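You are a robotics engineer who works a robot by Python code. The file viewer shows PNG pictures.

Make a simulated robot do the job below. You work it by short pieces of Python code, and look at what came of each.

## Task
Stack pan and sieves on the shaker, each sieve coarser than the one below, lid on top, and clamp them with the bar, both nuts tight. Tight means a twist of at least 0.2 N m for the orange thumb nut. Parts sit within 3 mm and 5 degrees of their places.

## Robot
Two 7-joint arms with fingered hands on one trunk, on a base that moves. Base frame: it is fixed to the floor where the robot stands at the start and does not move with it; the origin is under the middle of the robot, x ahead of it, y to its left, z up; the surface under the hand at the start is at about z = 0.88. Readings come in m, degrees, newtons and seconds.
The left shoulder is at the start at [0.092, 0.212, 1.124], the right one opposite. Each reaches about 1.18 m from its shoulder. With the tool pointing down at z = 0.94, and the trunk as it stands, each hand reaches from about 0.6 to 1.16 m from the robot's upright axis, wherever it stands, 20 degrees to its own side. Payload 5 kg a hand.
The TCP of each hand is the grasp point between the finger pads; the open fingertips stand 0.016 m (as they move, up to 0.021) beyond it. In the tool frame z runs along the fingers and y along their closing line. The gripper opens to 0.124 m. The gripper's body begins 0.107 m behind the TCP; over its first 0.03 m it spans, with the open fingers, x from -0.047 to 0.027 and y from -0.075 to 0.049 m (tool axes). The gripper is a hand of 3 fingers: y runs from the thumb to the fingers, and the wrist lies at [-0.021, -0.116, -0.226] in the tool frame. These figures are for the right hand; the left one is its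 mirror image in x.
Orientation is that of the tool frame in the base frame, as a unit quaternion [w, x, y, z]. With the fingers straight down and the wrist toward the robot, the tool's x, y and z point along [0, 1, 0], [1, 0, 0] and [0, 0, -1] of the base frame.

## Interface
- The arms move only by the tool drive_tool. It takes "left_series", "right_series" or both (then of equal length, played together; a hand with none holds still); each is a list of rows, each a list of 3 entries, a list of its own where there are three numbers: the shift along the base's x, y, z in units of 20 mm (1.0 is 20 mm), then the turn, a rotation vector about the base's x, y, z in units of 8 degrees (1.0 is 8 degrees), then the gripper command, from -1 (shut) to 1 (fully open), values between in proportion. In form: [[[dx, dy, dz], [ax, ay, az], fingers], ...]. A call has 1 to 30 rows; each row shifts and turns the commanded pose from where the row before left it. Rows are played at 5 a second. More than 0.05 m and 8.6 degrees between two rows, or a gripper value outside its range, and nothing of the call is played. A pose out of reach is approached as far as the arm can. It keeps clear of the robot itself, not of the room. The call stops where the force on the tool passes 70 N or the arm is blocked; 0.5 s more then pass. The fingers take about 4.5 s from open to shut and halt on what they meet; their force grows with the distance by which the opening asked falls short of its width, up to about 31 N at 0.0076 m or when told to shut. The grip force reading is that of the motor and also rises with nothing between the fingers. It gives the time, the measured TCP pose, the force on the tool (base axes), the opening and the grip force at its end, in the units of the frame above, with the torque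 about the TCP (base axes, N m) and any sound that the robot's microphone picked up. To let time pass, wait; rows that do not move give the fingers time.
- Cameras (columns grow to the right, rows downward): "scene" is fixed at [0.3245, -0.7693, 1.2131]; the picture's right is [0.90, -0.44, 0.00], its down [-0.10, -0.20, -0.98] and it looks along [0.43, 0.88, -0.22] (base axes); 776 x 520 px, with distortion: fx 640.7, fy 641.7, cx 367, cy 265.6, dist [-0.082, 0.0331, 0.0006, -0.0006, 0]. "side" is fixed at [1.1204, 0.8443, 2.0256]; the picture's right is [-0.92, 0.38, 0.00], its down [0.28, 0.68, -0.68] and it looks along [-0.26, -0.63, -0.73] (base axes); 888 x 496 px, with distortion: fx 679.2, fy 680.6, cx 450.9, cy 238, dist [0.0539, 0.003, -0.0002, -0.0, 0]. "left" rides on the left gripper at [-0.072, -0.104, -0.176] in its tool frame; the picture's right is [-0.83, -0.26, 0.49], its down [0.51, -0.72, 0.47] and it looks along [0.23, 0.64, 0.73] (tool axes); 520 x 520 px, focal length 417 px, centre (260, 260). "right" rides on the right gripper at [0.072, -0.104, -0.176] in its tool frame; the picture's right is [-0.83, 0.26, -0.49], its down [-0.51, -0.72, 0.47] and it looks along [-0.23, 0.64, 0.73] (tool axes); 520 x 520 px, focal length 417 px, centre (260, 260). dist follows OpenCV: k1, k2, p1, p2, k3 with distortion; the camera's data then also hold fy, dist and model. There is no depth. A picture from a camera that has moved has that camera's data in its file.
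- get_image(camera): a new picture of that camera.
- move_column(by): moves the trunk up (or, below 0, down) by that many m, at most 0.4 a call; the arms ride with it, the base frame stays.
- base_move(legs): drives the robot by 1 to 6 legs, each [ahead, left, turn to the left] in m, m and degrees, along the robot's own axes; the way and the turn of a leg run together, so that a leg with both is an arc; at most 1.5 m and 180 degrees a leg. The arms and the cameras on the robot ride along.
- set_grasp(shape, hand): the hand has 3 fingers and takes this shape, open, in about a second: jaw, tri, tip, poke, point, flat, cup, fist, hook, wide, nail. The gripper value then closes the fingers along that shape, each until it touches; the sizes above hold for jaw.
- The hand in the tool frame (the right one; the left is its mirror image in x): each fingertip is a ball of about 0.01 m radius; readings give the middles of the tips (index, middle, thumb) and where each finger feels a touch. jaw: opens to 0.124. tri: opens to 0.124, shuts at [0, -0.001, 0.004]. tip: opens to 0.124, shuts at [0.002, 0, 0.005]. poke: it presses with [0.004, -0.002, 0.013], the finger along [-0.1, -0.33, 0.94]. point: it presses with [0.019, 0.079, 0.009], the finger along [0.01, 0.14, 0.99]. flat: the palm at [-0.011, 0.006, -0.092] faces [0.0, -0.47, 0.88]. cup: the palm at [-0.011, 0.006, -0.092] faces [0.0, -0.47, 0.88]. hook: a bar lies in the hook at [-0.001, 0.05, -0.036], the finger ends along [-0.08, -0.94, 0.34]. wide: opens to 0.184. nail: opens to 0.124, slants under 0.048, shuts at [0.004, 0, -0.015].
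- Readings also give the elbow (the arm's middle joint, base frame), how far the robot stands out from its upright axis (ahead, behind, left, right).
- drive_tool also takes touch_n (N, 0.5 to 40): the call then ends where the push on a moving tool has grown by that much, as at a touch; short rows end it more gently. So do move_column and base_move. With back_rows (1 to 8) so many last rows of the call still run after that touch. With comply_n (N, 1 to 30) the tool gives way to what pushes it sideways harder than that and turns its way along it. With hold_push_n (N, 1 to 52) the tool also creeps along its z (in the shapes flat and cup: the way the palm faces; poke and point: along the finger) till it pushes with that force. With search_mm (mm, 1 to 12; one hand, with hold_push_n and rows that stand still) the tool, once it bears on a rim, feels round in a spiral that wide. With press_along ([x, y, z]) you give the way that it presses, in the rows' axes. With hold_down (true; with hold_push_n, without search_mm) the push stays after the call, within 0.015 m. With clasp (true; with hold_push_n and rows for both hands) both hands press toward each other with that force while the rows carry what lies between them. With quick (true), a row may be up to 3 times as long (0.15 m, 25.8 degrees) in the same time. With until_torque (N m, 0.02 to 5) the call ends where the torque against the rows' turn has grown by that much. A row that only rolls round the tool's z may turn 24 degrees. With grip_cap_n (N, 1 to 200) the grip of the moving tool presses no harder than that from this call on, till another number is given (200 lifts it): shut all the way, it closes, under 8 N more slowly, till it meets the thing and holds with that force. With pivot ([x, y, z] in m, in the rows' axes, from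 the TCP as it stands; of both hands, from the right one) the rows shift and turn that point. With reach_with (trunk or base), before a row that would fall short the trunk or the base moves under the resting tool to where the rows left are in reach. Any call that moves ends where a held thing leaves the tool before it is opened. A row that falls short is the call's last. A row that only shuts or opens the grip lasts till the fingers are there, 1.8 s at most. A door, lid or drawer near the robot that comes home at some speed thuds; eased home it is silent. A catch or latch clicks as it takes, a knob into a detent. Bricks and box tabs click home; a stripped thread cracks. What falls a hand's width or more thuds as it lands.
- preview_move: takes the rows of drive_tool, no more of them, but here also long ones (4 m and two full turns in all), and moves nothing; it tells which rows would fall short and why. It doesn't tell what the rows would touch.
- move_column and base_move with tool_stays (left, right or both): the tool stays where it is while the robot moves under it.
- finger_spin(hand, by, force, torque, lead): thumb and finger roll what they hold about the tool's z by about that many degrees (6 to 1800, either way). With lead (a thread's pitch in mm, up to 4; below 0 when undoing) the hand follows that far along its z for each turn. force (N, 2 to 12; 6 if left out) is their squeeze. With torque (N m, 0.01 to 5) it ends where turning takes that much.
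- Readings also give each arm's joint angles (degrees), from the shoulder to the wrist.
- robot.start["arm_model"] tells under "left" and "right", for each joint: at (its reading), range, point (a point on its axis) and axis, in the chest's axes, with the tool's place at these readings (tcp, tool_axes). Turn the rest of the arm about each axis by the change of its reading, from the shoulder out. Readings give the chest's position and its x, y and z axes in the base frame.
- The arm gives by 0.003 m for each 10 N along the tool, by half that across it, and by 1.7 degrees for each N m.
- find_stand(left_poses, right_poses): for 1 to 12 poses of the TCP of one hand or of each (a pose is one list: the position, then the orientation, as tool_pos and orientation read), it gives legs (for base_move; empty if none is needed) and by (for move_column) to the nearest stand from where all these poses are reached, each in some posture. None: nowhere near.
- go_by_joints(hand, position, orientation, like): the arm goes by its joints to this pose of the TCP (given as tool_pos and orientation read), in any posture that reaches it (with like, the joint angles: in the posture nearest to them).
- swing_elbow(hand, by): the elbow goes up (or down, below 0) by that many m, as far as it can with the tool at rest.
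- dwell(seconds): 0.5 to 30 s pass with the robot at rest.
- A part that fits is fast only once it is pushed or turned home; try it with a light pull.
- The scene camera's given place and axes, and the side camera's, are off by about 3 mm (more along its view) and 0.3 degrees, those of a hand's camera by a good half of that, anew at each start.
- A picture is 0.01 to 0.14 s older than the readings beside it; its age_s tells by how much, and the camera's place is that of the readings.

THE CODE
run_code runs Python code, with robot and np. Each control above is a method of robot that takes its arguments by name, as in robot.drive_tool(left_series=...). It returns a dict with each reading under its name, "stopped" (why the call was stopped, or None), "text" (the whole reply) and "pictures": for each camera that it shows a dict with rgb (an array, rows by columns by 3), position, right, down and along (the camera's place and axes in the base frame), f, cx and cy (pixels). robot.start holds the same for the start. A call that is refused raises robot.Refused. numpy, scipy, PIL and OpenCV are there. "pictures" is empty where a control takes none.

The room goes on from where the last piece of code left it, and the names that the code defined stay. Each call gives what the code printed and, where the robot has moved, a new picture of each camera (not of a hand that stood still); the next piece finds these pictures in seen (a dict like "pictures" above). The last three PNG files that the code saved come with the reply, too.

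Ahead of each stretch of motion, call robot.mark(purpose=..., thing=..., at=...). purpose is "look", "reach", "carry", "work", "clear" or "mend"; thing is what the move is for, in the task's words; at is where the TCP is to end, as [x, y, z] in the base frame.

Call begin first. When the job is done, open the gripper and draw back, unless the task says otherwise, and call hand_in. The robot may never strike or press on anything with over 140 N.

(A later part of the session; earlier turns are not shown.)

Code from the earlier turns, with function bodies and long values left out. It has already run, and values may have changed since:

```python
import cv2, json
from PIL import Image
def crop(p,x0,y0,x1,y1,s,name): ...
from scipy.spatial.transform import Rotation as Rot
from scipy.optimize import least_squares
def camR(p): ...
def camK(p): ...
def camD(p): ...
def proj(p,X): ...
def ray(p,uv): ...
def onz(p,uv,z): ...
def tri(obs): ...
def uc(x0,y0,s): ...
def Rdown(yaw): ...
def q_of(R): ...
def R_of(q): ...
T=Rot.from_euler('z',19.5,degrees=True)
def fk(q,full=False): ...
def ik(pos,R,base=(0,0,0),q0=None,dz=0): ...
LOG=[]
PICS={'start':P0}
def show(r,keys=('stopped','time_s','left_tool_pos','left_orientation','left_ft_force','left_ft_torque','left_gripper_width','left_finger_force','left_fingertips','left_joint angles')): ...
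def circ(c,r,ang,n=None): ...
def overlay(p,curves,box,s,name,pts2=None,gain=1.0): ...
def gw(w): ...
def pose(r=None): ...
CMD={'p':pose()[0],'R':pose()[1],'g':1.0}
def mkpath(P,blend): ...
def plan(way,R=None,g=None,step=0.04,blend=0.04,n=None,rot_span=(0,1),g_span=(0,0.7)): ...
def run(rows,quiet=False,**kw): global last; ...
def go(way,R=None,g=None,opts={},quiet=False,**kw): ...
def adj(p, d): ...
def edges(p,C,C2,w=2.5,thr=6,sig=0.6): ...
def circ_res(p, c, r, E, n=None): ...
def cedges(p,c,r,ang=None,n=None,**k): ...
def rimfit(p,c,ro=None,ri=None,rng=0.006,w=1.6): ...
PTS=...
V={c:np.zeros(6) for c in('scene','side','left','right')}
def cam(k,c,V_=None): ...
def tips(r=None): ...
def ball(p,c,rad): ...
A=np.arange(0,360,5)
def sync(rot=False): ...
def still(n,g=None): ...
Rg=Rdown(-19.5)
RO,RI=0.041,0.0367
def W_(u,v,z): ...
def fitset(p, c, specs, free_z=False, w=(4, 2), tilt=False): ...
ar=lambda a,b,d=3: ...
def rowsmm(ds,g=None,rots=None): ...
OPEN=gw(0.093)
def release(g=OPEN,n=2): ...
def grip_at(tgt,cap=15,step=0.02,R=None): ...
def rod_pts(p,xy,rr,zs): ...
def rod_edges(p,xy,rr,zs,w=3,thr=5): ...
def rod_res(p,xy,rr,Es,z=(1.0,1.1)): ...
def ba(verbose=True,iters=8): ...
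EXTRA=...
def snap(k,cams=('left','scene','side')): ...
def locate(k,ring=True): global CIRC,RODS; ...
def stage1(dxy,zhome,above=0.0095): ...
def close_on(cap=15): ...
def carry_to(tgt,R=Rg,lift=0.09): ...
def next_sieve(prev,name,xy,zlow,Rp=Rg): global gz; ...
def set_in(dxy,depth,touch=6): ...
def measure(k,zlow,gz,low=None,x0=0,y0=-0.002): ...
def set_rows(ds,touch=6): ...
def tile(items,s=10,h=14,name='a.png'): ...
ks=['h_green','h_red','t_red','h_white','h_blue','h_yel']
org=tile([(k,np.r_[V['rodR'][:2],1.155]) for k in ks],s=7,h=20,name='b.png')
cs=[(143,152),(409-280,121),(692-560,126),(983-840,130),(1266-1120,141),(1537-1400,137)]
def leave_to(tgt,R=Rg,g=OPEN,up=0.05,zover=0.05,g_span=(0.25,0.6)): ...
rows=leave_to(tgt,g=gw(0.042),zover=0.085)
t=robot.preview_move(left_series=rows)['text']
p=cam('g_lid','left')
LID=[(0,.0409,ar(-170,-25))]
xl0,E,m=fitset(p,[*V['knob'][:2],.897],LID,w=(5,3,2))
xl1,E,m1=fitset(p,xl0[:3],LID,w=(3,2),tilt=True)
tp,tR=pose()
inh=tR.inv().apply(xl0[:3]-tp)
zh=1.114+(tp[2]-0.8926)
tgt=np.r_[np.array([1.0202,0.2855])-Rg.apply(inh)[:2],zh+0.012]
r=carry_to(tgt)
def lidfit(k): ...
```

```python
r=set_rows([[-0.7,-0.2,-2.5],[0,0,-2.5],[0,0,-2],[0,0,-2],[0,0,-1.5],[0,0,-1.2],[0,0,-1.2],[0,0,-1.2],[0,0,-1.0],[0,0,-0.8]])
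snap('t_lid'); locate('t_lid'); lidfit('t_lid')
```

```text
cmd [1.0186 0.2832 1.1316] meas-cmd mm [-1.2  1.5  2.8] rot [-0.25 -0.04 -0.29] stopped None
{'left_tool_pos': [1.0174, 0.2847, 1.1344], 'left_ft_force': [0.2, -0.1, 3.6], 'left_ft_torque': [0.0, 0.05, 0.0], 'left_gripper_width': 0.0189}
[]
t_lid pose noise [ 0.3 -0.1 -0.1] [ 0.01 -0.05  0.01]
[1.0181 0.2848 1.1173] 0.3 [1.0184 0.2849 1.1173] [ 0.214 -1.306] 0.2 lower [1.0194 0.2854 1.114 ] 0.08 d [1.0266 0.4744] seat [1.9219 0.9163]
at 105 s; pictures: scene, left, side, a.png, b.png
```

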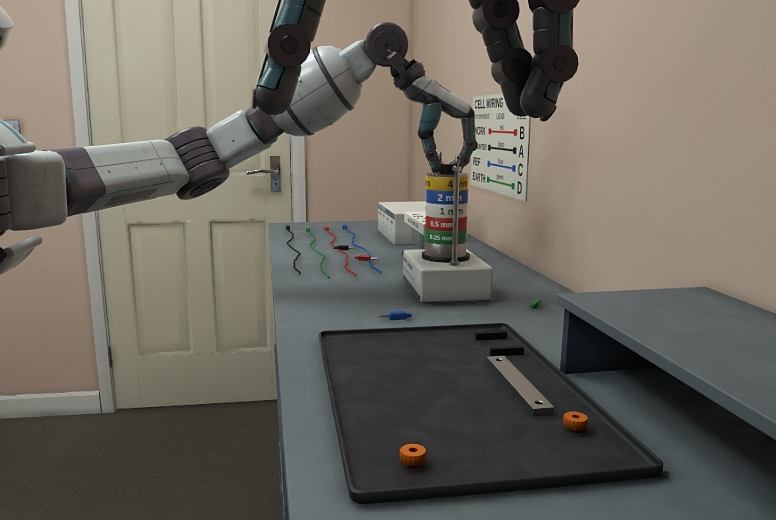

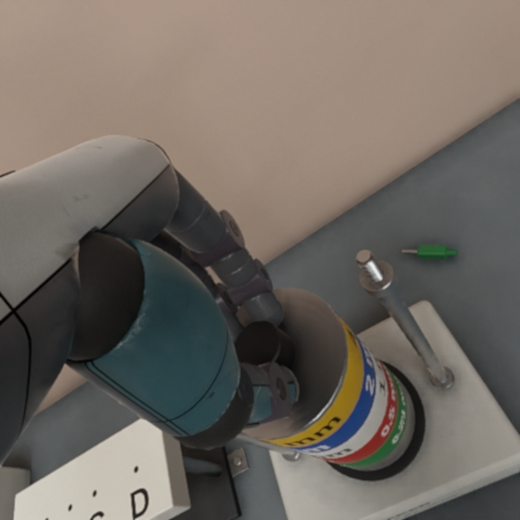

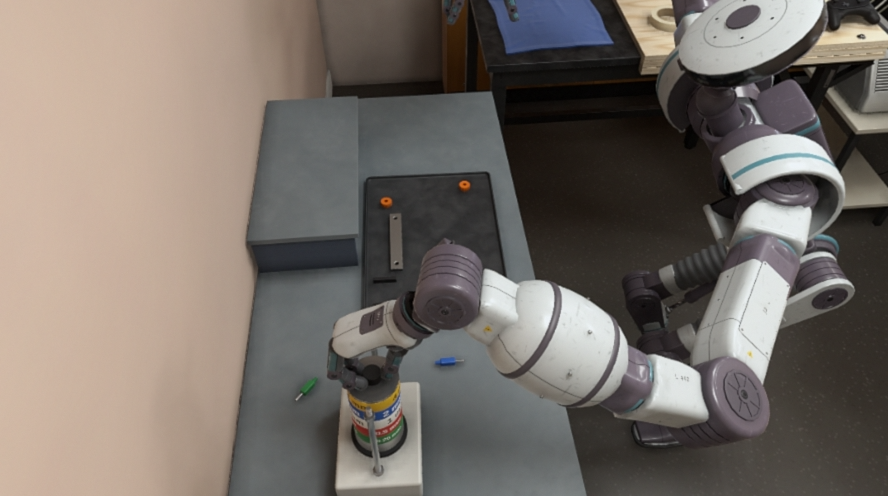

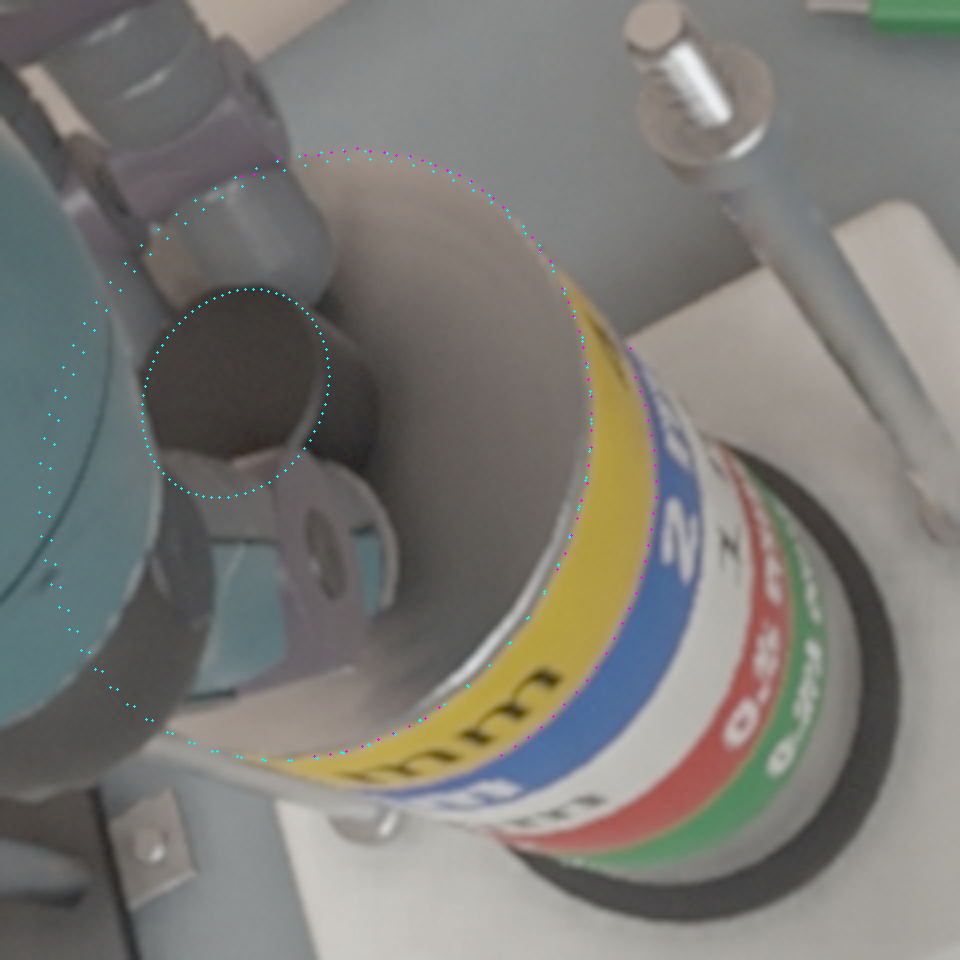

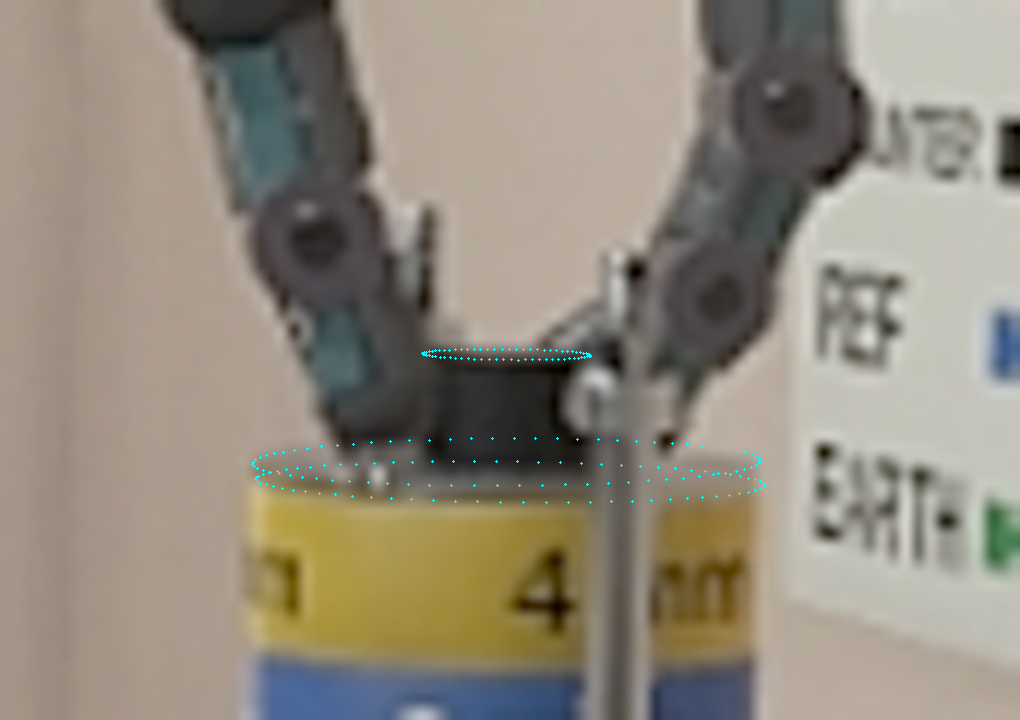

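```python
p=cam('g_lid','scene'); ug=uc(420,340,8); tp=np.array([0.755,-0.2001,0.9141])
def on_toolx(p,uv,x,tp,R):
    o,d=ray(p,uv); o=R.inv().apply(o-tp); d=R.inv().apply(d); return o+d*(x-o[0])/d[0]
print('thumb nail',on_toolx(p,ug(291,476),0,tp,Rg),'index nail',on_toolx(p,ug(633,488),-.0088,tp,Rg))
r=run(rowsmm([[1.3,0,0.3]])+still(1,gw(0.042)),quiet=True); print(r['left_gripper_width']); assert r['left_gripper_width']>0.03
snap('r_lid')
barc=(V['holeA']+V['holeB'])/2; d=V['holeB']-V['holeA']; byaw=-np.degrees(np.arctan2(d[0],d[1])); print(barc,byaw,np.linalg.norm(d))
Rb=Rdown(byaw+0.2)
tgt=np.r_[barc[:2],0.912]-Rb.apply([0.001,-0.0005,0])
robot.mark(purpose='reach',thing='bar',at=[*tgt[:2],0.902])
rows=leave_to(tgt,R=Rb,g=gw(0.042),up=0.045,zover=0.13); t=robot.preview_move(left_series=rows)['text']; assert t.startswith('every row'),t
r=run(rows)
```

```text
thumb nail [ 0.     -0.0277  0.0164] index nail [-0.0088  0.0215  0.0173]
cmd [1.0199 0.2832 1.1319] meas-cmd mm [-0.   1.1  1.3] rot [-0.19 -0.13 -0.29] stopped None
0.0497
[ 0.8342 -0.1724  0.8965] -18.1959953668312 0.13971520222418857
time_s: 108.0
left_tool_pos: [0.9738, 0.3002, 1.1751]
left_orientation: [0.0, 0.818, 0.575, -0.002]
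left_ft_force: [1.0, -0.1, 0.0]
left_ft_torque: [0.03, 0.03, 0.01]
left_gripper_width: 0.0412
left_finger_force: 0.1
left_shape: jaw
left_fingertips: [[-0.0095, 0.0294, 0.005], [0.0168, 0.0305, 0.0051], [0.0001, -0.0318, 0.0043]]
left_joint angles: [125.4, 66.8, -55.4, 83.4, 76.2, -89.4, 13.3]
left_elbow: [0.5567, 0.544, 1.1469]
left joints allow a turn about the tool's z of: [80.0, -130.0]
robot x, y, heading: [0.0456, 0.0533, -20.6]
stopped in row 4 (left hand): the held thing left the tool; the commanded pose is now the measured one
cmd [ 0.8343 -0.1735  0.912 ] meas-cmd mm [139.5 473.7 263.1] rot [-0.13  0.19 -1.79] stopped stopped in row 4 (left hand): the held thing left the tool; the commanded pose is now the measured one
at 108 s; pictures: scene, left, side
```

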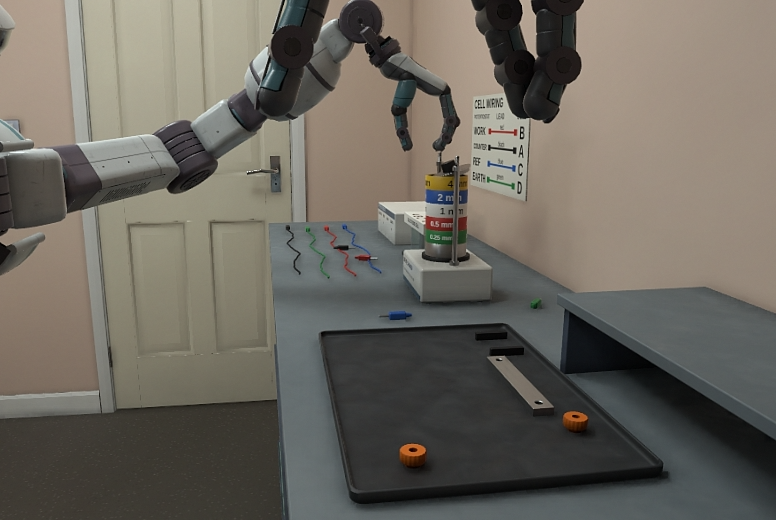

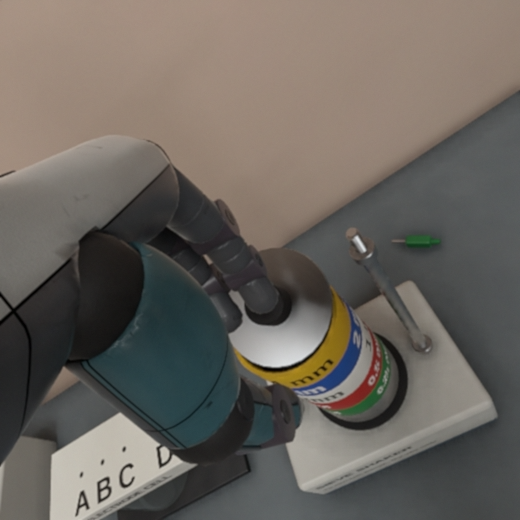

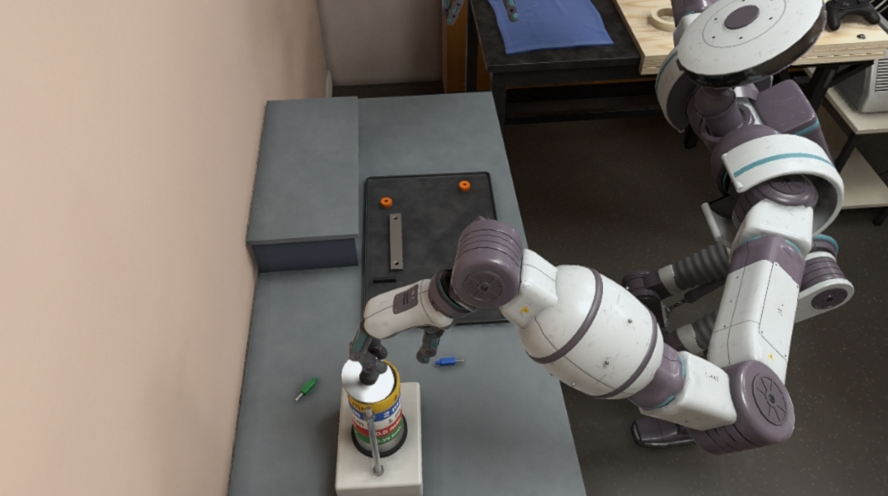

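```python
CMD['R']=Rg; CMD['g']=gw(0.042)
PICS['m_lid']=dict(seen); show(LOG[-2])
def pair(ps,box,s,name,gain=1.5):
    x0,y0,x1,y1=box
    ims=[cv2.resize(np.ascontiguousarray(p['rgb'][y0:y1,x0:x1]),None,fx=s,fy=s,interpolation=cv2.INTER_CUBIC) for p in ps]
    Image.fromarray((255*(np.concatenate(ims,1)/255.)**(1/gain)).astype(np.uint8)).save(name)
pair([PICS['r_lid']['scene'],PICS['m_lid']['scene']],(400,120,490,210),9,'a.png')
pair([PICS['r_lid']['left'],PICS['m_lid']['left']],(190,220,410,460),4,'b.png')
pair([PICS['r_lid']['side'],PICS['m_lid']['side']],(320,330,420,440),8,'c.png')
```

```text
time_s: 106.6
left_tool_pos: [1.0199, 0.2843, 1.1332]
left_orientation: [0.002, 0.818, 0.575, 0.0]
left_ft_force: [0.2, 0.5, 3.3]
left_ft_torque: [0.0, -0.04, -0.02]
left_gripper_width: 0.0497
left_finger_force: 7.4
left_shape: jaw
left_fingertips: [[-0.0083, 0.0371, 0.0052], [0.0168, 0.0305, 0.0051], [0.0012, -0.0372, 0.0034]]
left_touch: [[-0.0094, 0.0395, 0.0163], [0.0104, 0.0285, 0.0158], [-0.0019, -0.0408, 0.016]]
left_joint angles: [122.4, 63.2, -56.4, 77.9, 73.9, -84.5, 11.3]
left_elbow: [0.5782, 0.5203, 1.1368]
left joints allow a turn about the tool's z of: [80.0, -130.0]
robot x, y, heading: [0.0455, 0.0534, -20.6]
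at 108 s; pictures: a.png, b.png, c.png
```

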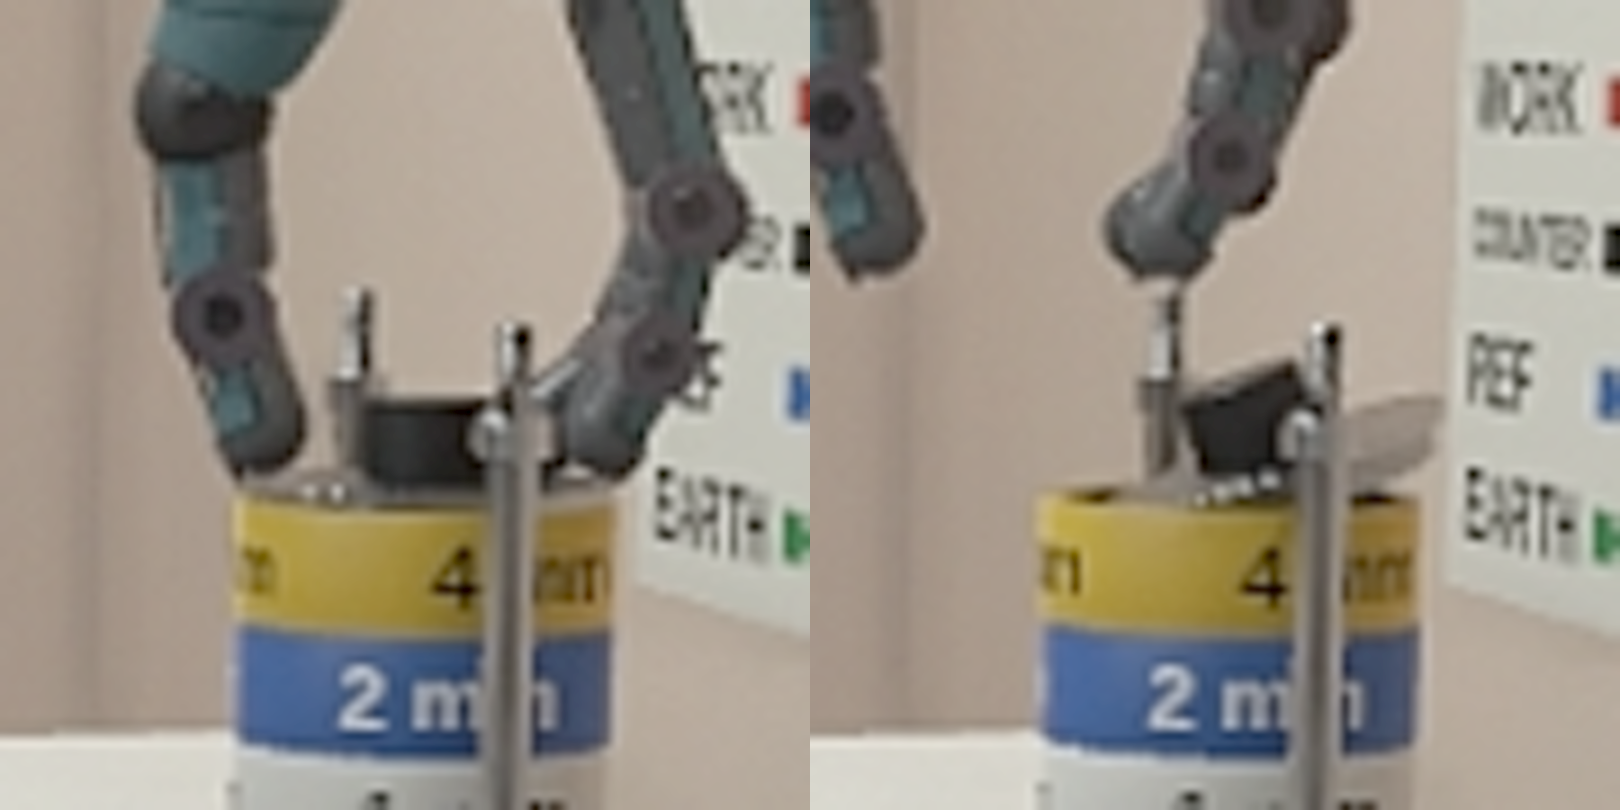

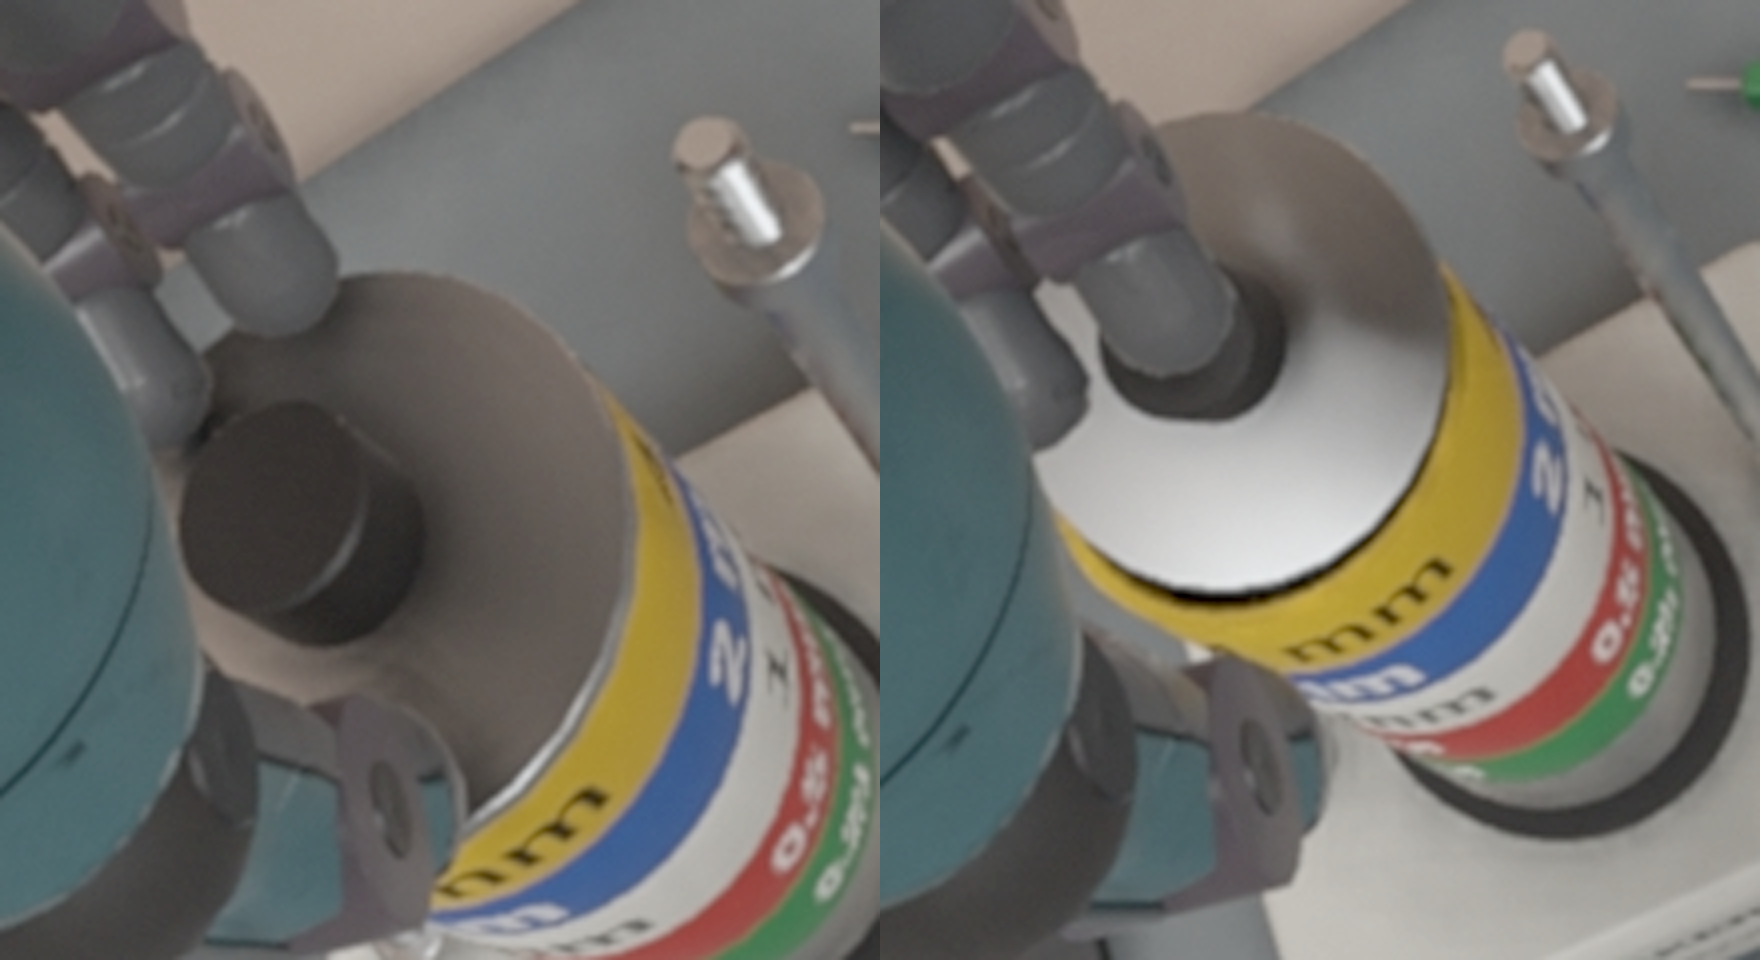

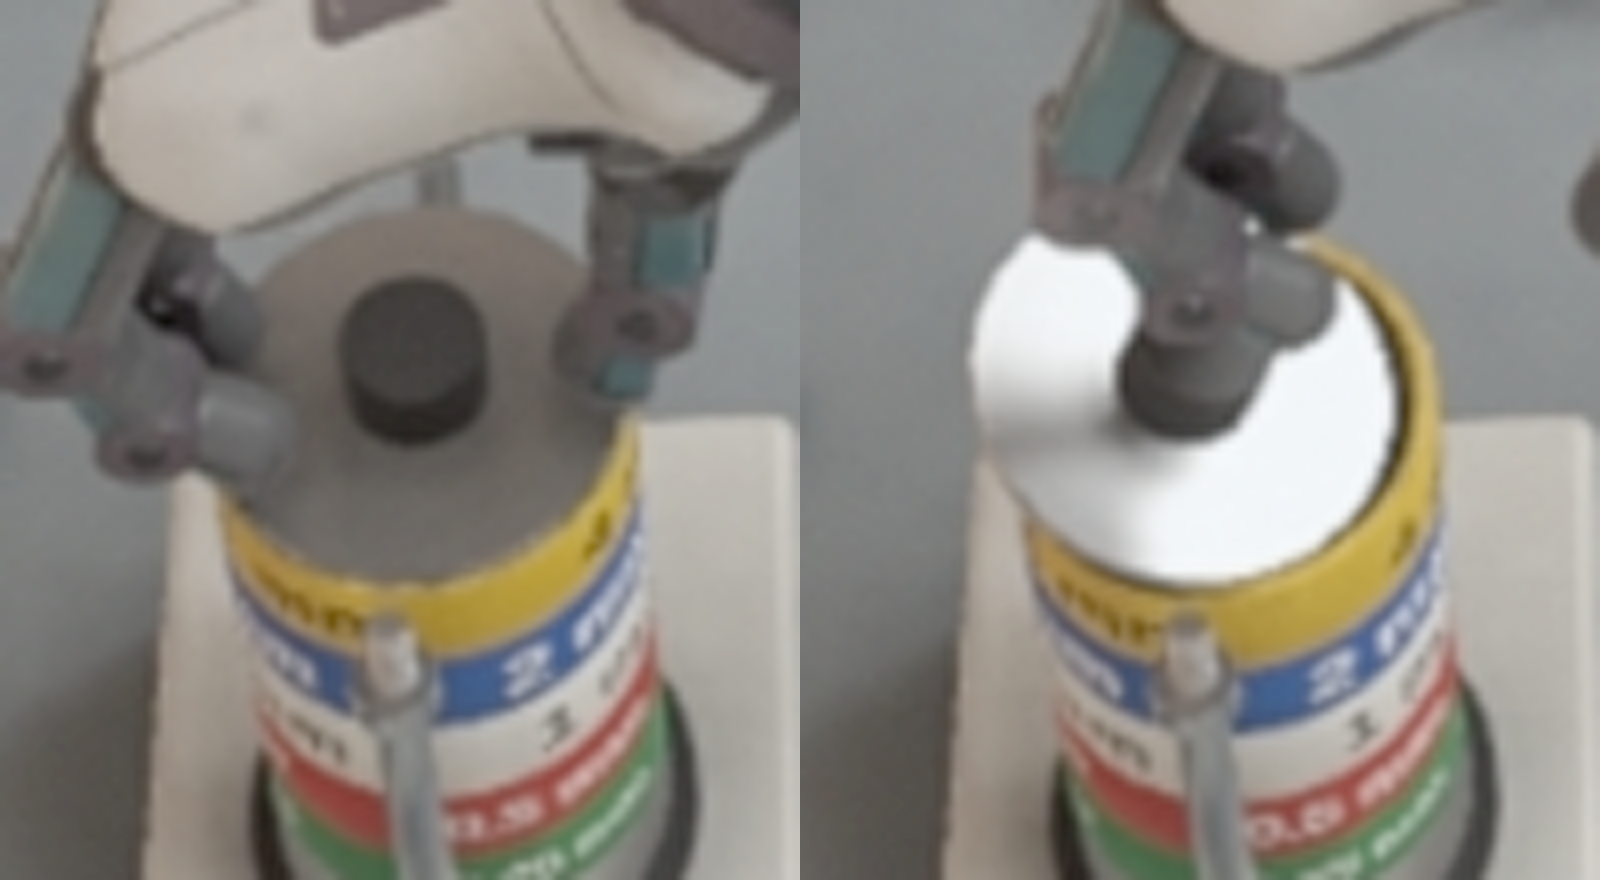

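```python
locate('m_lid')
pl,ps,pc_=cam('m_lid','left'),cam('m_lid','side'),cam('m_lid','scene')
ul=lambda x,y:np.array([190+(x-880)/4,220+y/4]); us=lambda x,y:np.array([320+(x-800)/8,330+y/8]); uu=lambda x,y:np.array([400+(x-810)/9,120+y/9])
El=np.array([ul(*a) for a in[(1180,119),(1240,111),(1320,130),(1400,196),(1443,280),(1450,370),(1425,465),(1370,540),(1300,583),(1220,595),(1140,577),(1070,522)]])
Es=np.array([us(*a) for a in[(1020,236),(980,300),(972,370),(1000,460),(1070,538),(1170,581),(1270,570),(1360,505),(1396,410),(1375,325)]])
f=lambda x:np.r_[circ_res(pl,x[:3],.0409,El,x[3:]),circ_res(ps,x[:3],.0409,Es,x[3:])]
s=least_squares(f,[1.026,.283,1.122,-0.1,-0.28],x_scale=[.001]*3+[.02]*2); x=s.x; print(x,np.degrees(x[3:]),s.fun.round(1))
for _ in range(2):
    El=cedges(pl,x[:3],.0409,ar(-225,-15),n=x[3:],w=2); Es=cedges(ps,x[:3],.0409,ar(-50,200,5),n=x[3:],w=1.5)
    s=least_squares(f,x,x_scale=[.001]*3+[.02]*2,loss='cauchy',f_scale=.4); x=s.x
print(x,np.degrees(x[3:]),np.median(abs(s.fun)))
Q=Rot.from_rotvec([x[3],x[4],0]); lidx=x.copy(); print('bench',T.apply(x[:3]),T.apply(Q.apply([0,0,1])),'seat',T.apply([*V['seat'],0]))
cur=[circ(x[:3],.0409,A,x[3:]),circ(x[:3]+Q.apply([0,0,.0172]),.0135,A,x[3:]),circ(x[:3],.0135,A,x[3:]),circ([*V['seat'],1.114],RO,A)]
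overlay(pl,cur,(200,220,410,440),4,'a.png'); overlay(pc_,cur,(405,135,490,205),12,'b.png',gain=1.4); overlay(ps,cur,(325,340,415,430),9,'c.png')
for z in (1.088,1.062,1.036,1.010,0.984):
    xl,E2,m2=fitset(pl,[*V['seat'],z],[(0,RO,ar(-200,-110))],w=(3,2)); print(z,((xl[:2]-V['seat'])*1000).round(1),m2)
```

```text
m_lid pose noise [ 0.1  0.  -0. ] [-0.   -0.05  0.02]
[ 1.0244  0.2849  1.1232 -0.1878 -0.3128] [-10.7596 -17.9222] [-0.1 -0.3 -0.3  0.1 -0.2  0.2 -0.1 -0.4 -0.5 -0.2 -0.5 -0.1 -0.8 -0.8 -0.4 -0.1 -0.1 -0.3  0.2  0.2 -0.3  0.3]
[ 1.0254  0.2854  1.1235 -0.1429 -0.3116] [ -8.19   -17.8505] 0.17709443562297233
bench [0.8714 0.6113 1.1235] [-0.3347  0.0301  0.9418] seat [0.8664 0.61   0.    ]
1.088 [-0.4  1.9] 0.07
1.062 [0.6 1.5] 0.05
1.036 [0.1 1.1] 0.06
1.01 [0.1 2.2] 0.24
0.984 [1.2 2.8] 0.18
at 108 s; pictures: a.png, b.png, c.png
```

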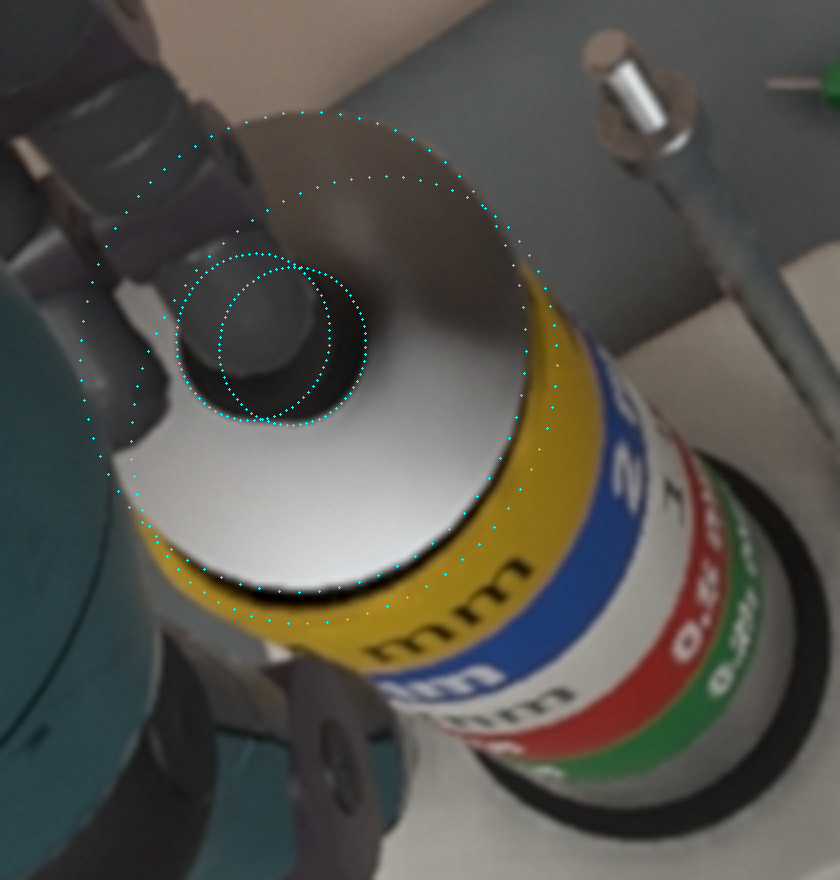

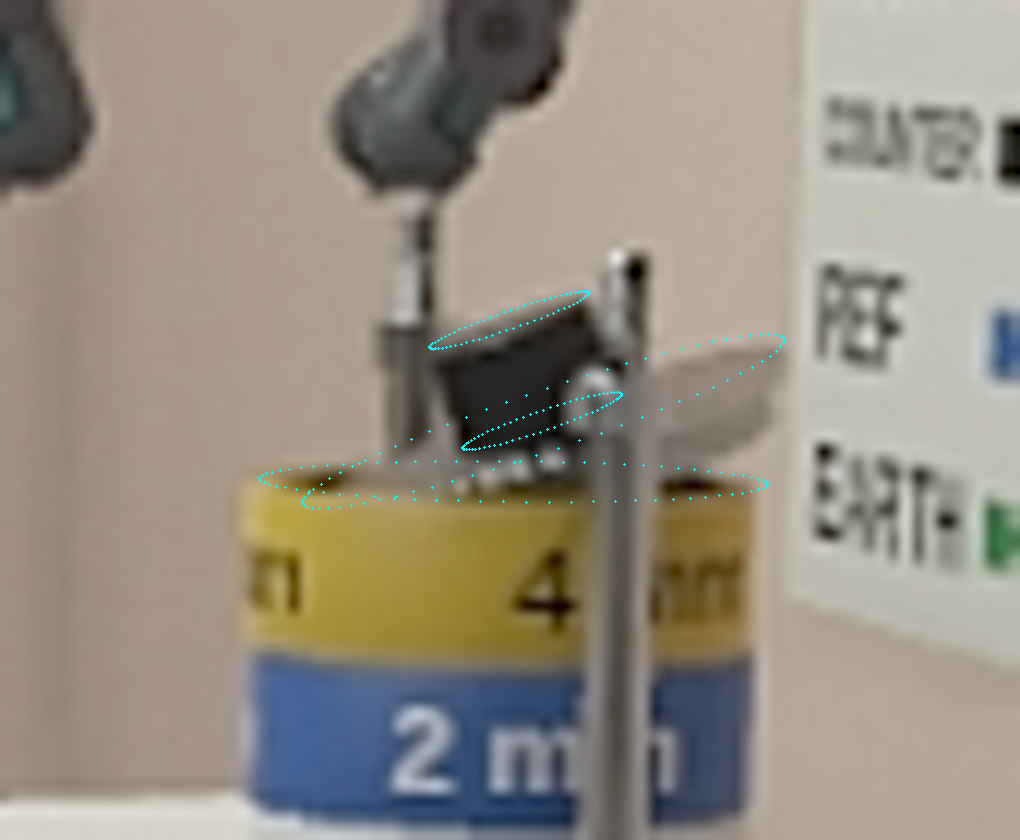

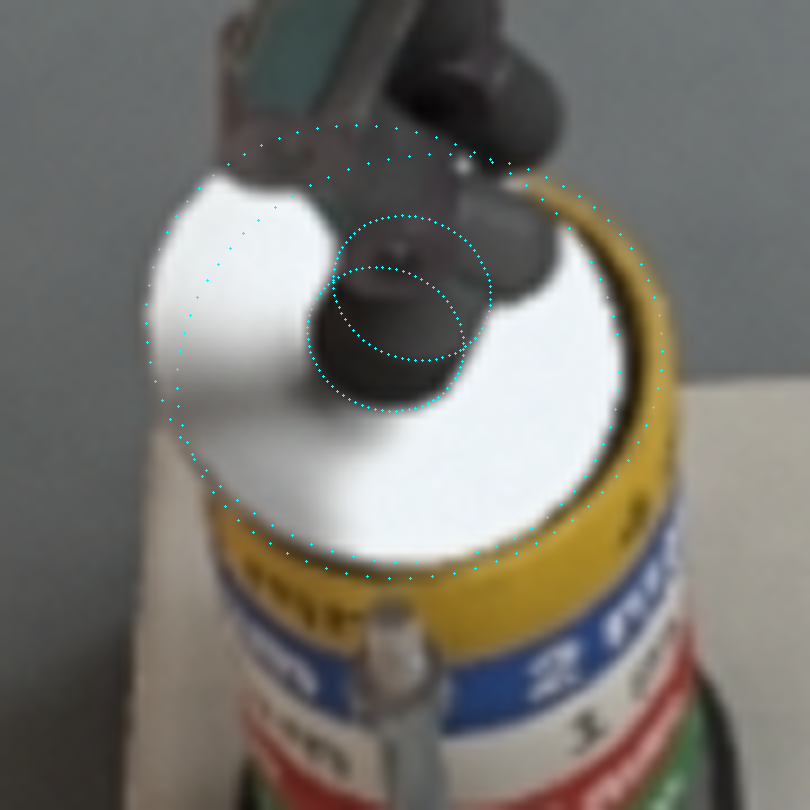

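```python
Rm=Q*Rg; lc=lidx[:3]+[0,-0.0008,-0.0003]; nrm=Q.apply([0,0,1])
tgt=lc+nrm*0.0185-Rm.apply([0.0023,-0.001,0])
sync()
rows,*_=plan([tgt+nrm*0.032,tgt+nrm*0.008],Rm,gw(0.042),step=0.012,blend=0.012,rot_span=(0,0.7))
print(len(rows),robot.preview_move(left_series=rows)['text'])
robot.mark(purpose='mend',thing='lid',at=tgt.tolist())
r=run(rows); print('to go',(tgt-pose()[0])*1000)
snap('m2_lid'); p=cam('m2_lid','left')
x2,E,m=fitset(p,lidx[:3],[(0,.0409,ar(-215,-25))],w=(1,)) if False else (None,None,None)
xx=lidx.copy()
for w_ in (5,3,2):
    E=cedges(p,xx[:3],.0409,ar(-170,-25),n=xx[3:],w=w_)
    s=least_squares(lambda y:circ_res(p,np.r_[y,xx[2]],.0409,E,xx[3:]),xx[:2],loss='cauchy',f_scale=.4,x_scale=.001); xx[:2]=s.x
tp,tR=pose(); print('lid in tool',tR.inv().apply(xx[:3]-tp)*1000,np.median(abs(s.fun)))
overlay(p,[circ(xx[:3],.0409,A,xx[3:]),circ(xx[:3]+nrm*.0172,.0135,A,xx[3:])],(190,240,420,490),4,'a.png',gain=1.5)
overlay(cam('m2_lid','scene'),[],(400,120,490,205),10,'b.png',gain=1.4)
```

```text
7 every row is in reach
left fingertips at the last pose, as now bent (base frame): [[1.042, 0.267, 1.155], [1.05, 0.291, 1.155], [0.989, 0.295, 1.135]]
time_s: 109.7
left_tool_pos: [1.0163, 0.2864, 1.1487]
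left_orientation: [0.148, 0.806, 0.567, 0.084]
left_ft_force: [-0.8, 0.8, 0.1]
left_ft_torque: [0.0, 0.07, -0.04]
left_gripper_width: 0.0413
left_finger_force: 0.1
left_shape: jaw
left_fingertips: [[-0.0095, 0.0294, 0.005], [0.0168, 0.0305, 0.0051], [0.0001, -0.0318, 0.0043]]
left_joint angles: [114.2, 73.3, -52.4, 91.3, 72.6, -63.1, 17.9]
left_elbow: [0.5206, 0.5814, 1.1179]
left joints allow a turn about the tool's z of: [160.0, -170.0]
robot x, y, heading: [0.0455, 0.0534, -20.6]
cmd [1.0174 0.2858 1.1486] meas-cmd mm [-1.1  0.6  0.1] rot [-0.1   0.1  -0.27] stopped None
to go [ 3.5917 -1.7124 -7.6386]
lid in tool [ 1.7299 -1.4863 26.1274] 0.3717793415042315
at 110 s; pictures: scene, left, side, a.png, b.png
```

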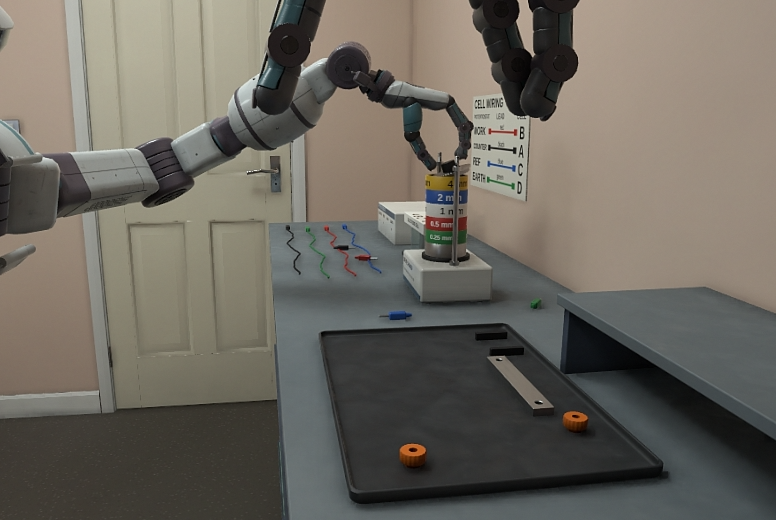

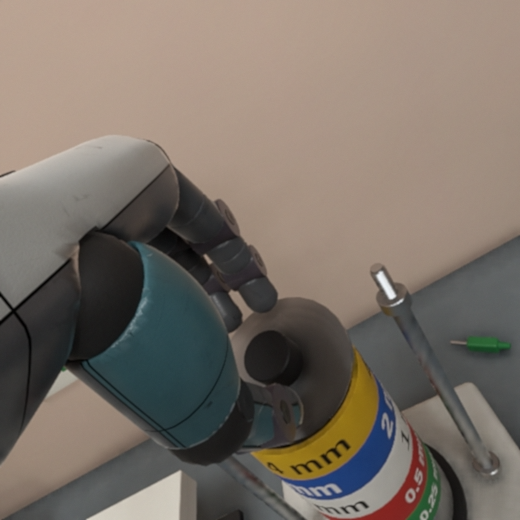

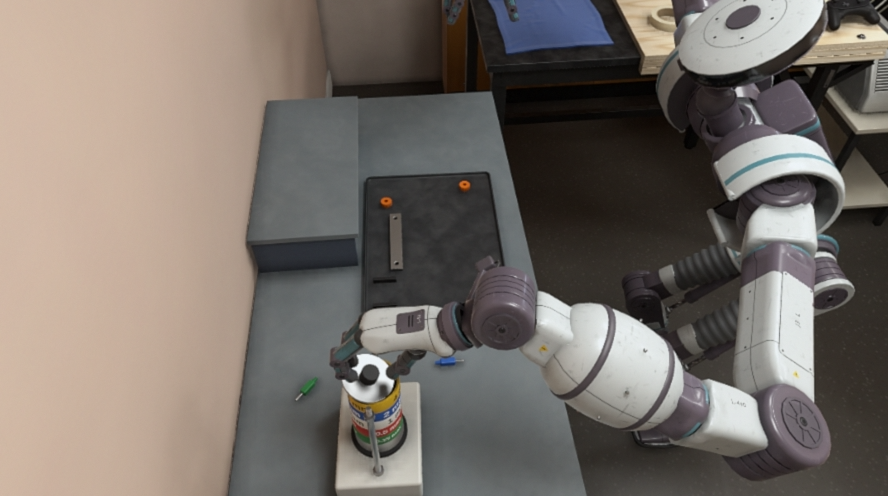

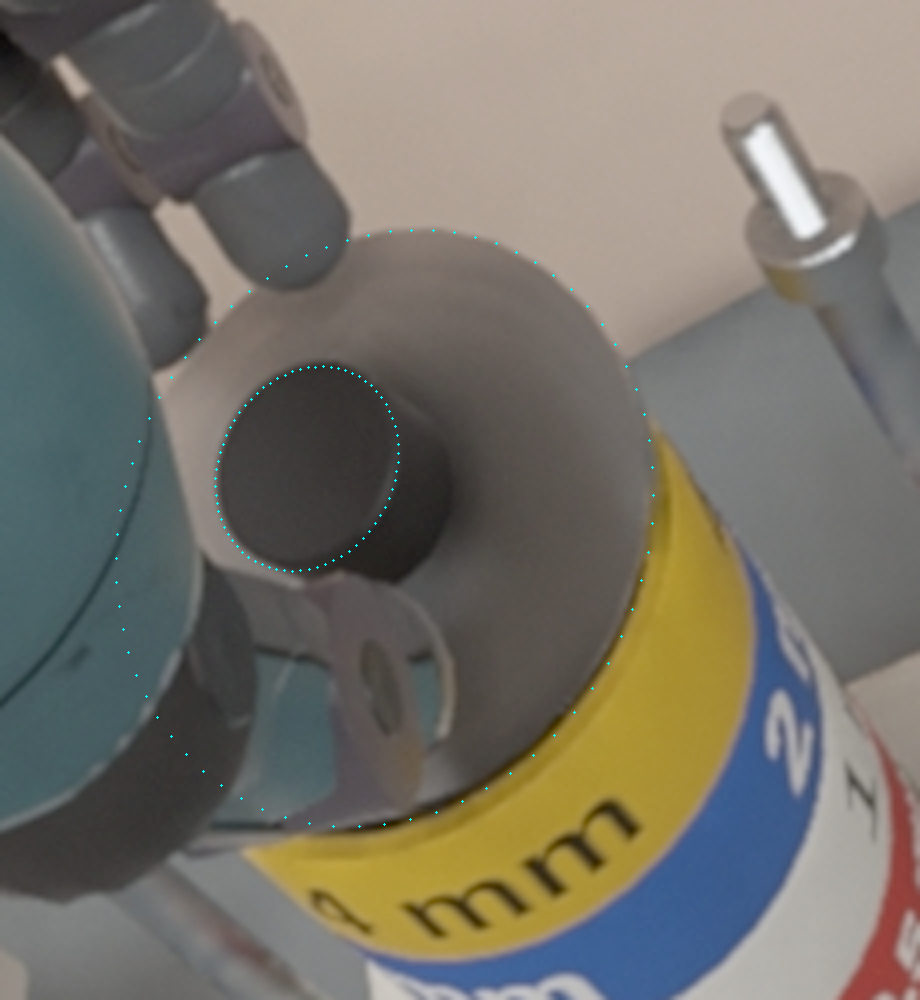

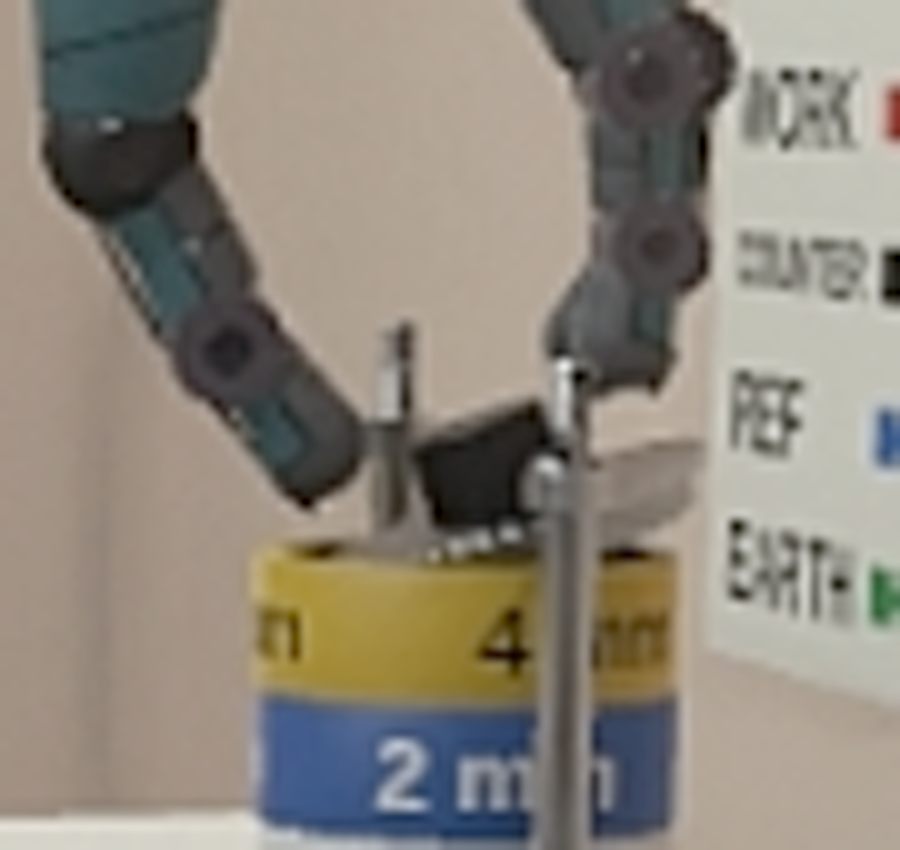

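```python
d=Rm.apply([-0.5,-0.3,7.8])
r=run(rowsmm([d*0.55,d*0.45]),quiet=True); print(r['left_ft_force'],r.get('left_touch'))
assert np.linalg.norm(r['left_ft_force'])<3
r=close_on(13); snap('m3_lid')
p=cam('m3_lid','left')
for w_ in (5,3,2):
    E=cedges(p,xx[:3],.0409,ar(-170,-25),n=xx[3:],w=w_)
    s=least_squares(lambda y:circ_res(p,np.r_[y,xx[2]],.0409,E,xx[3:]),xx[:2],loss='cauchy',f_scale=.4,x_scale=.001); xx[:2]=s.x
tp,tR=pose(); inh=tR.inv().apply(xx[:3]-tp); print('lid in tool',inh*1000,np.median(abs(s.fun)))
overlay(p,[circ(xx[:3],.0409,A,xx[3:]),circ(xx[:3]+nrm*.0172,.0135,A,xx[3:])],(190,240,420,490),4,'a.png',gain=1.5)
overlay(cam('m3_lid','scene'),[],(400,120,490,205),10,'b.png',gain=1.4)
```

```text
cmd [1.0194 0.2843 1.1412] meas-cmd mm [ 0.3 -1.7  0.9] rot [-0.1   0.1  -0.27] stopped None
[-0.1, 0.8, 0.7] None
cmd [1.0194 0.2843 1.1412] meas-cmd mm [-2.8 -0.   0.7] rot [-0.1   0.1  -0.27] stopped None
{'left_tool_pos': [1.0166, 0.2843, 1.1419], 'left_gripper_width': 0.0189, 'left_finger_force': 9.9, 'left_fingertips': [[-0.009, 0.0183, 0.0047], [0.015, 0.0181, 0.0051], [-0.0003, -0.021, 0.0026]], 'left_touch': [[-0.0051, 0.0117, 0.0046], [0.0104, 0.0119, 0.0048], [0.0021, -0.0132, 0.004]], 'left_ft_force': [-0.4, 0.4, 0.1]}
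lid in tool [ 3.5094 -1.1846 18.9551] 0.3382756472514939
at 112 s; pictures: scene, left, side, a.png, b.png
```

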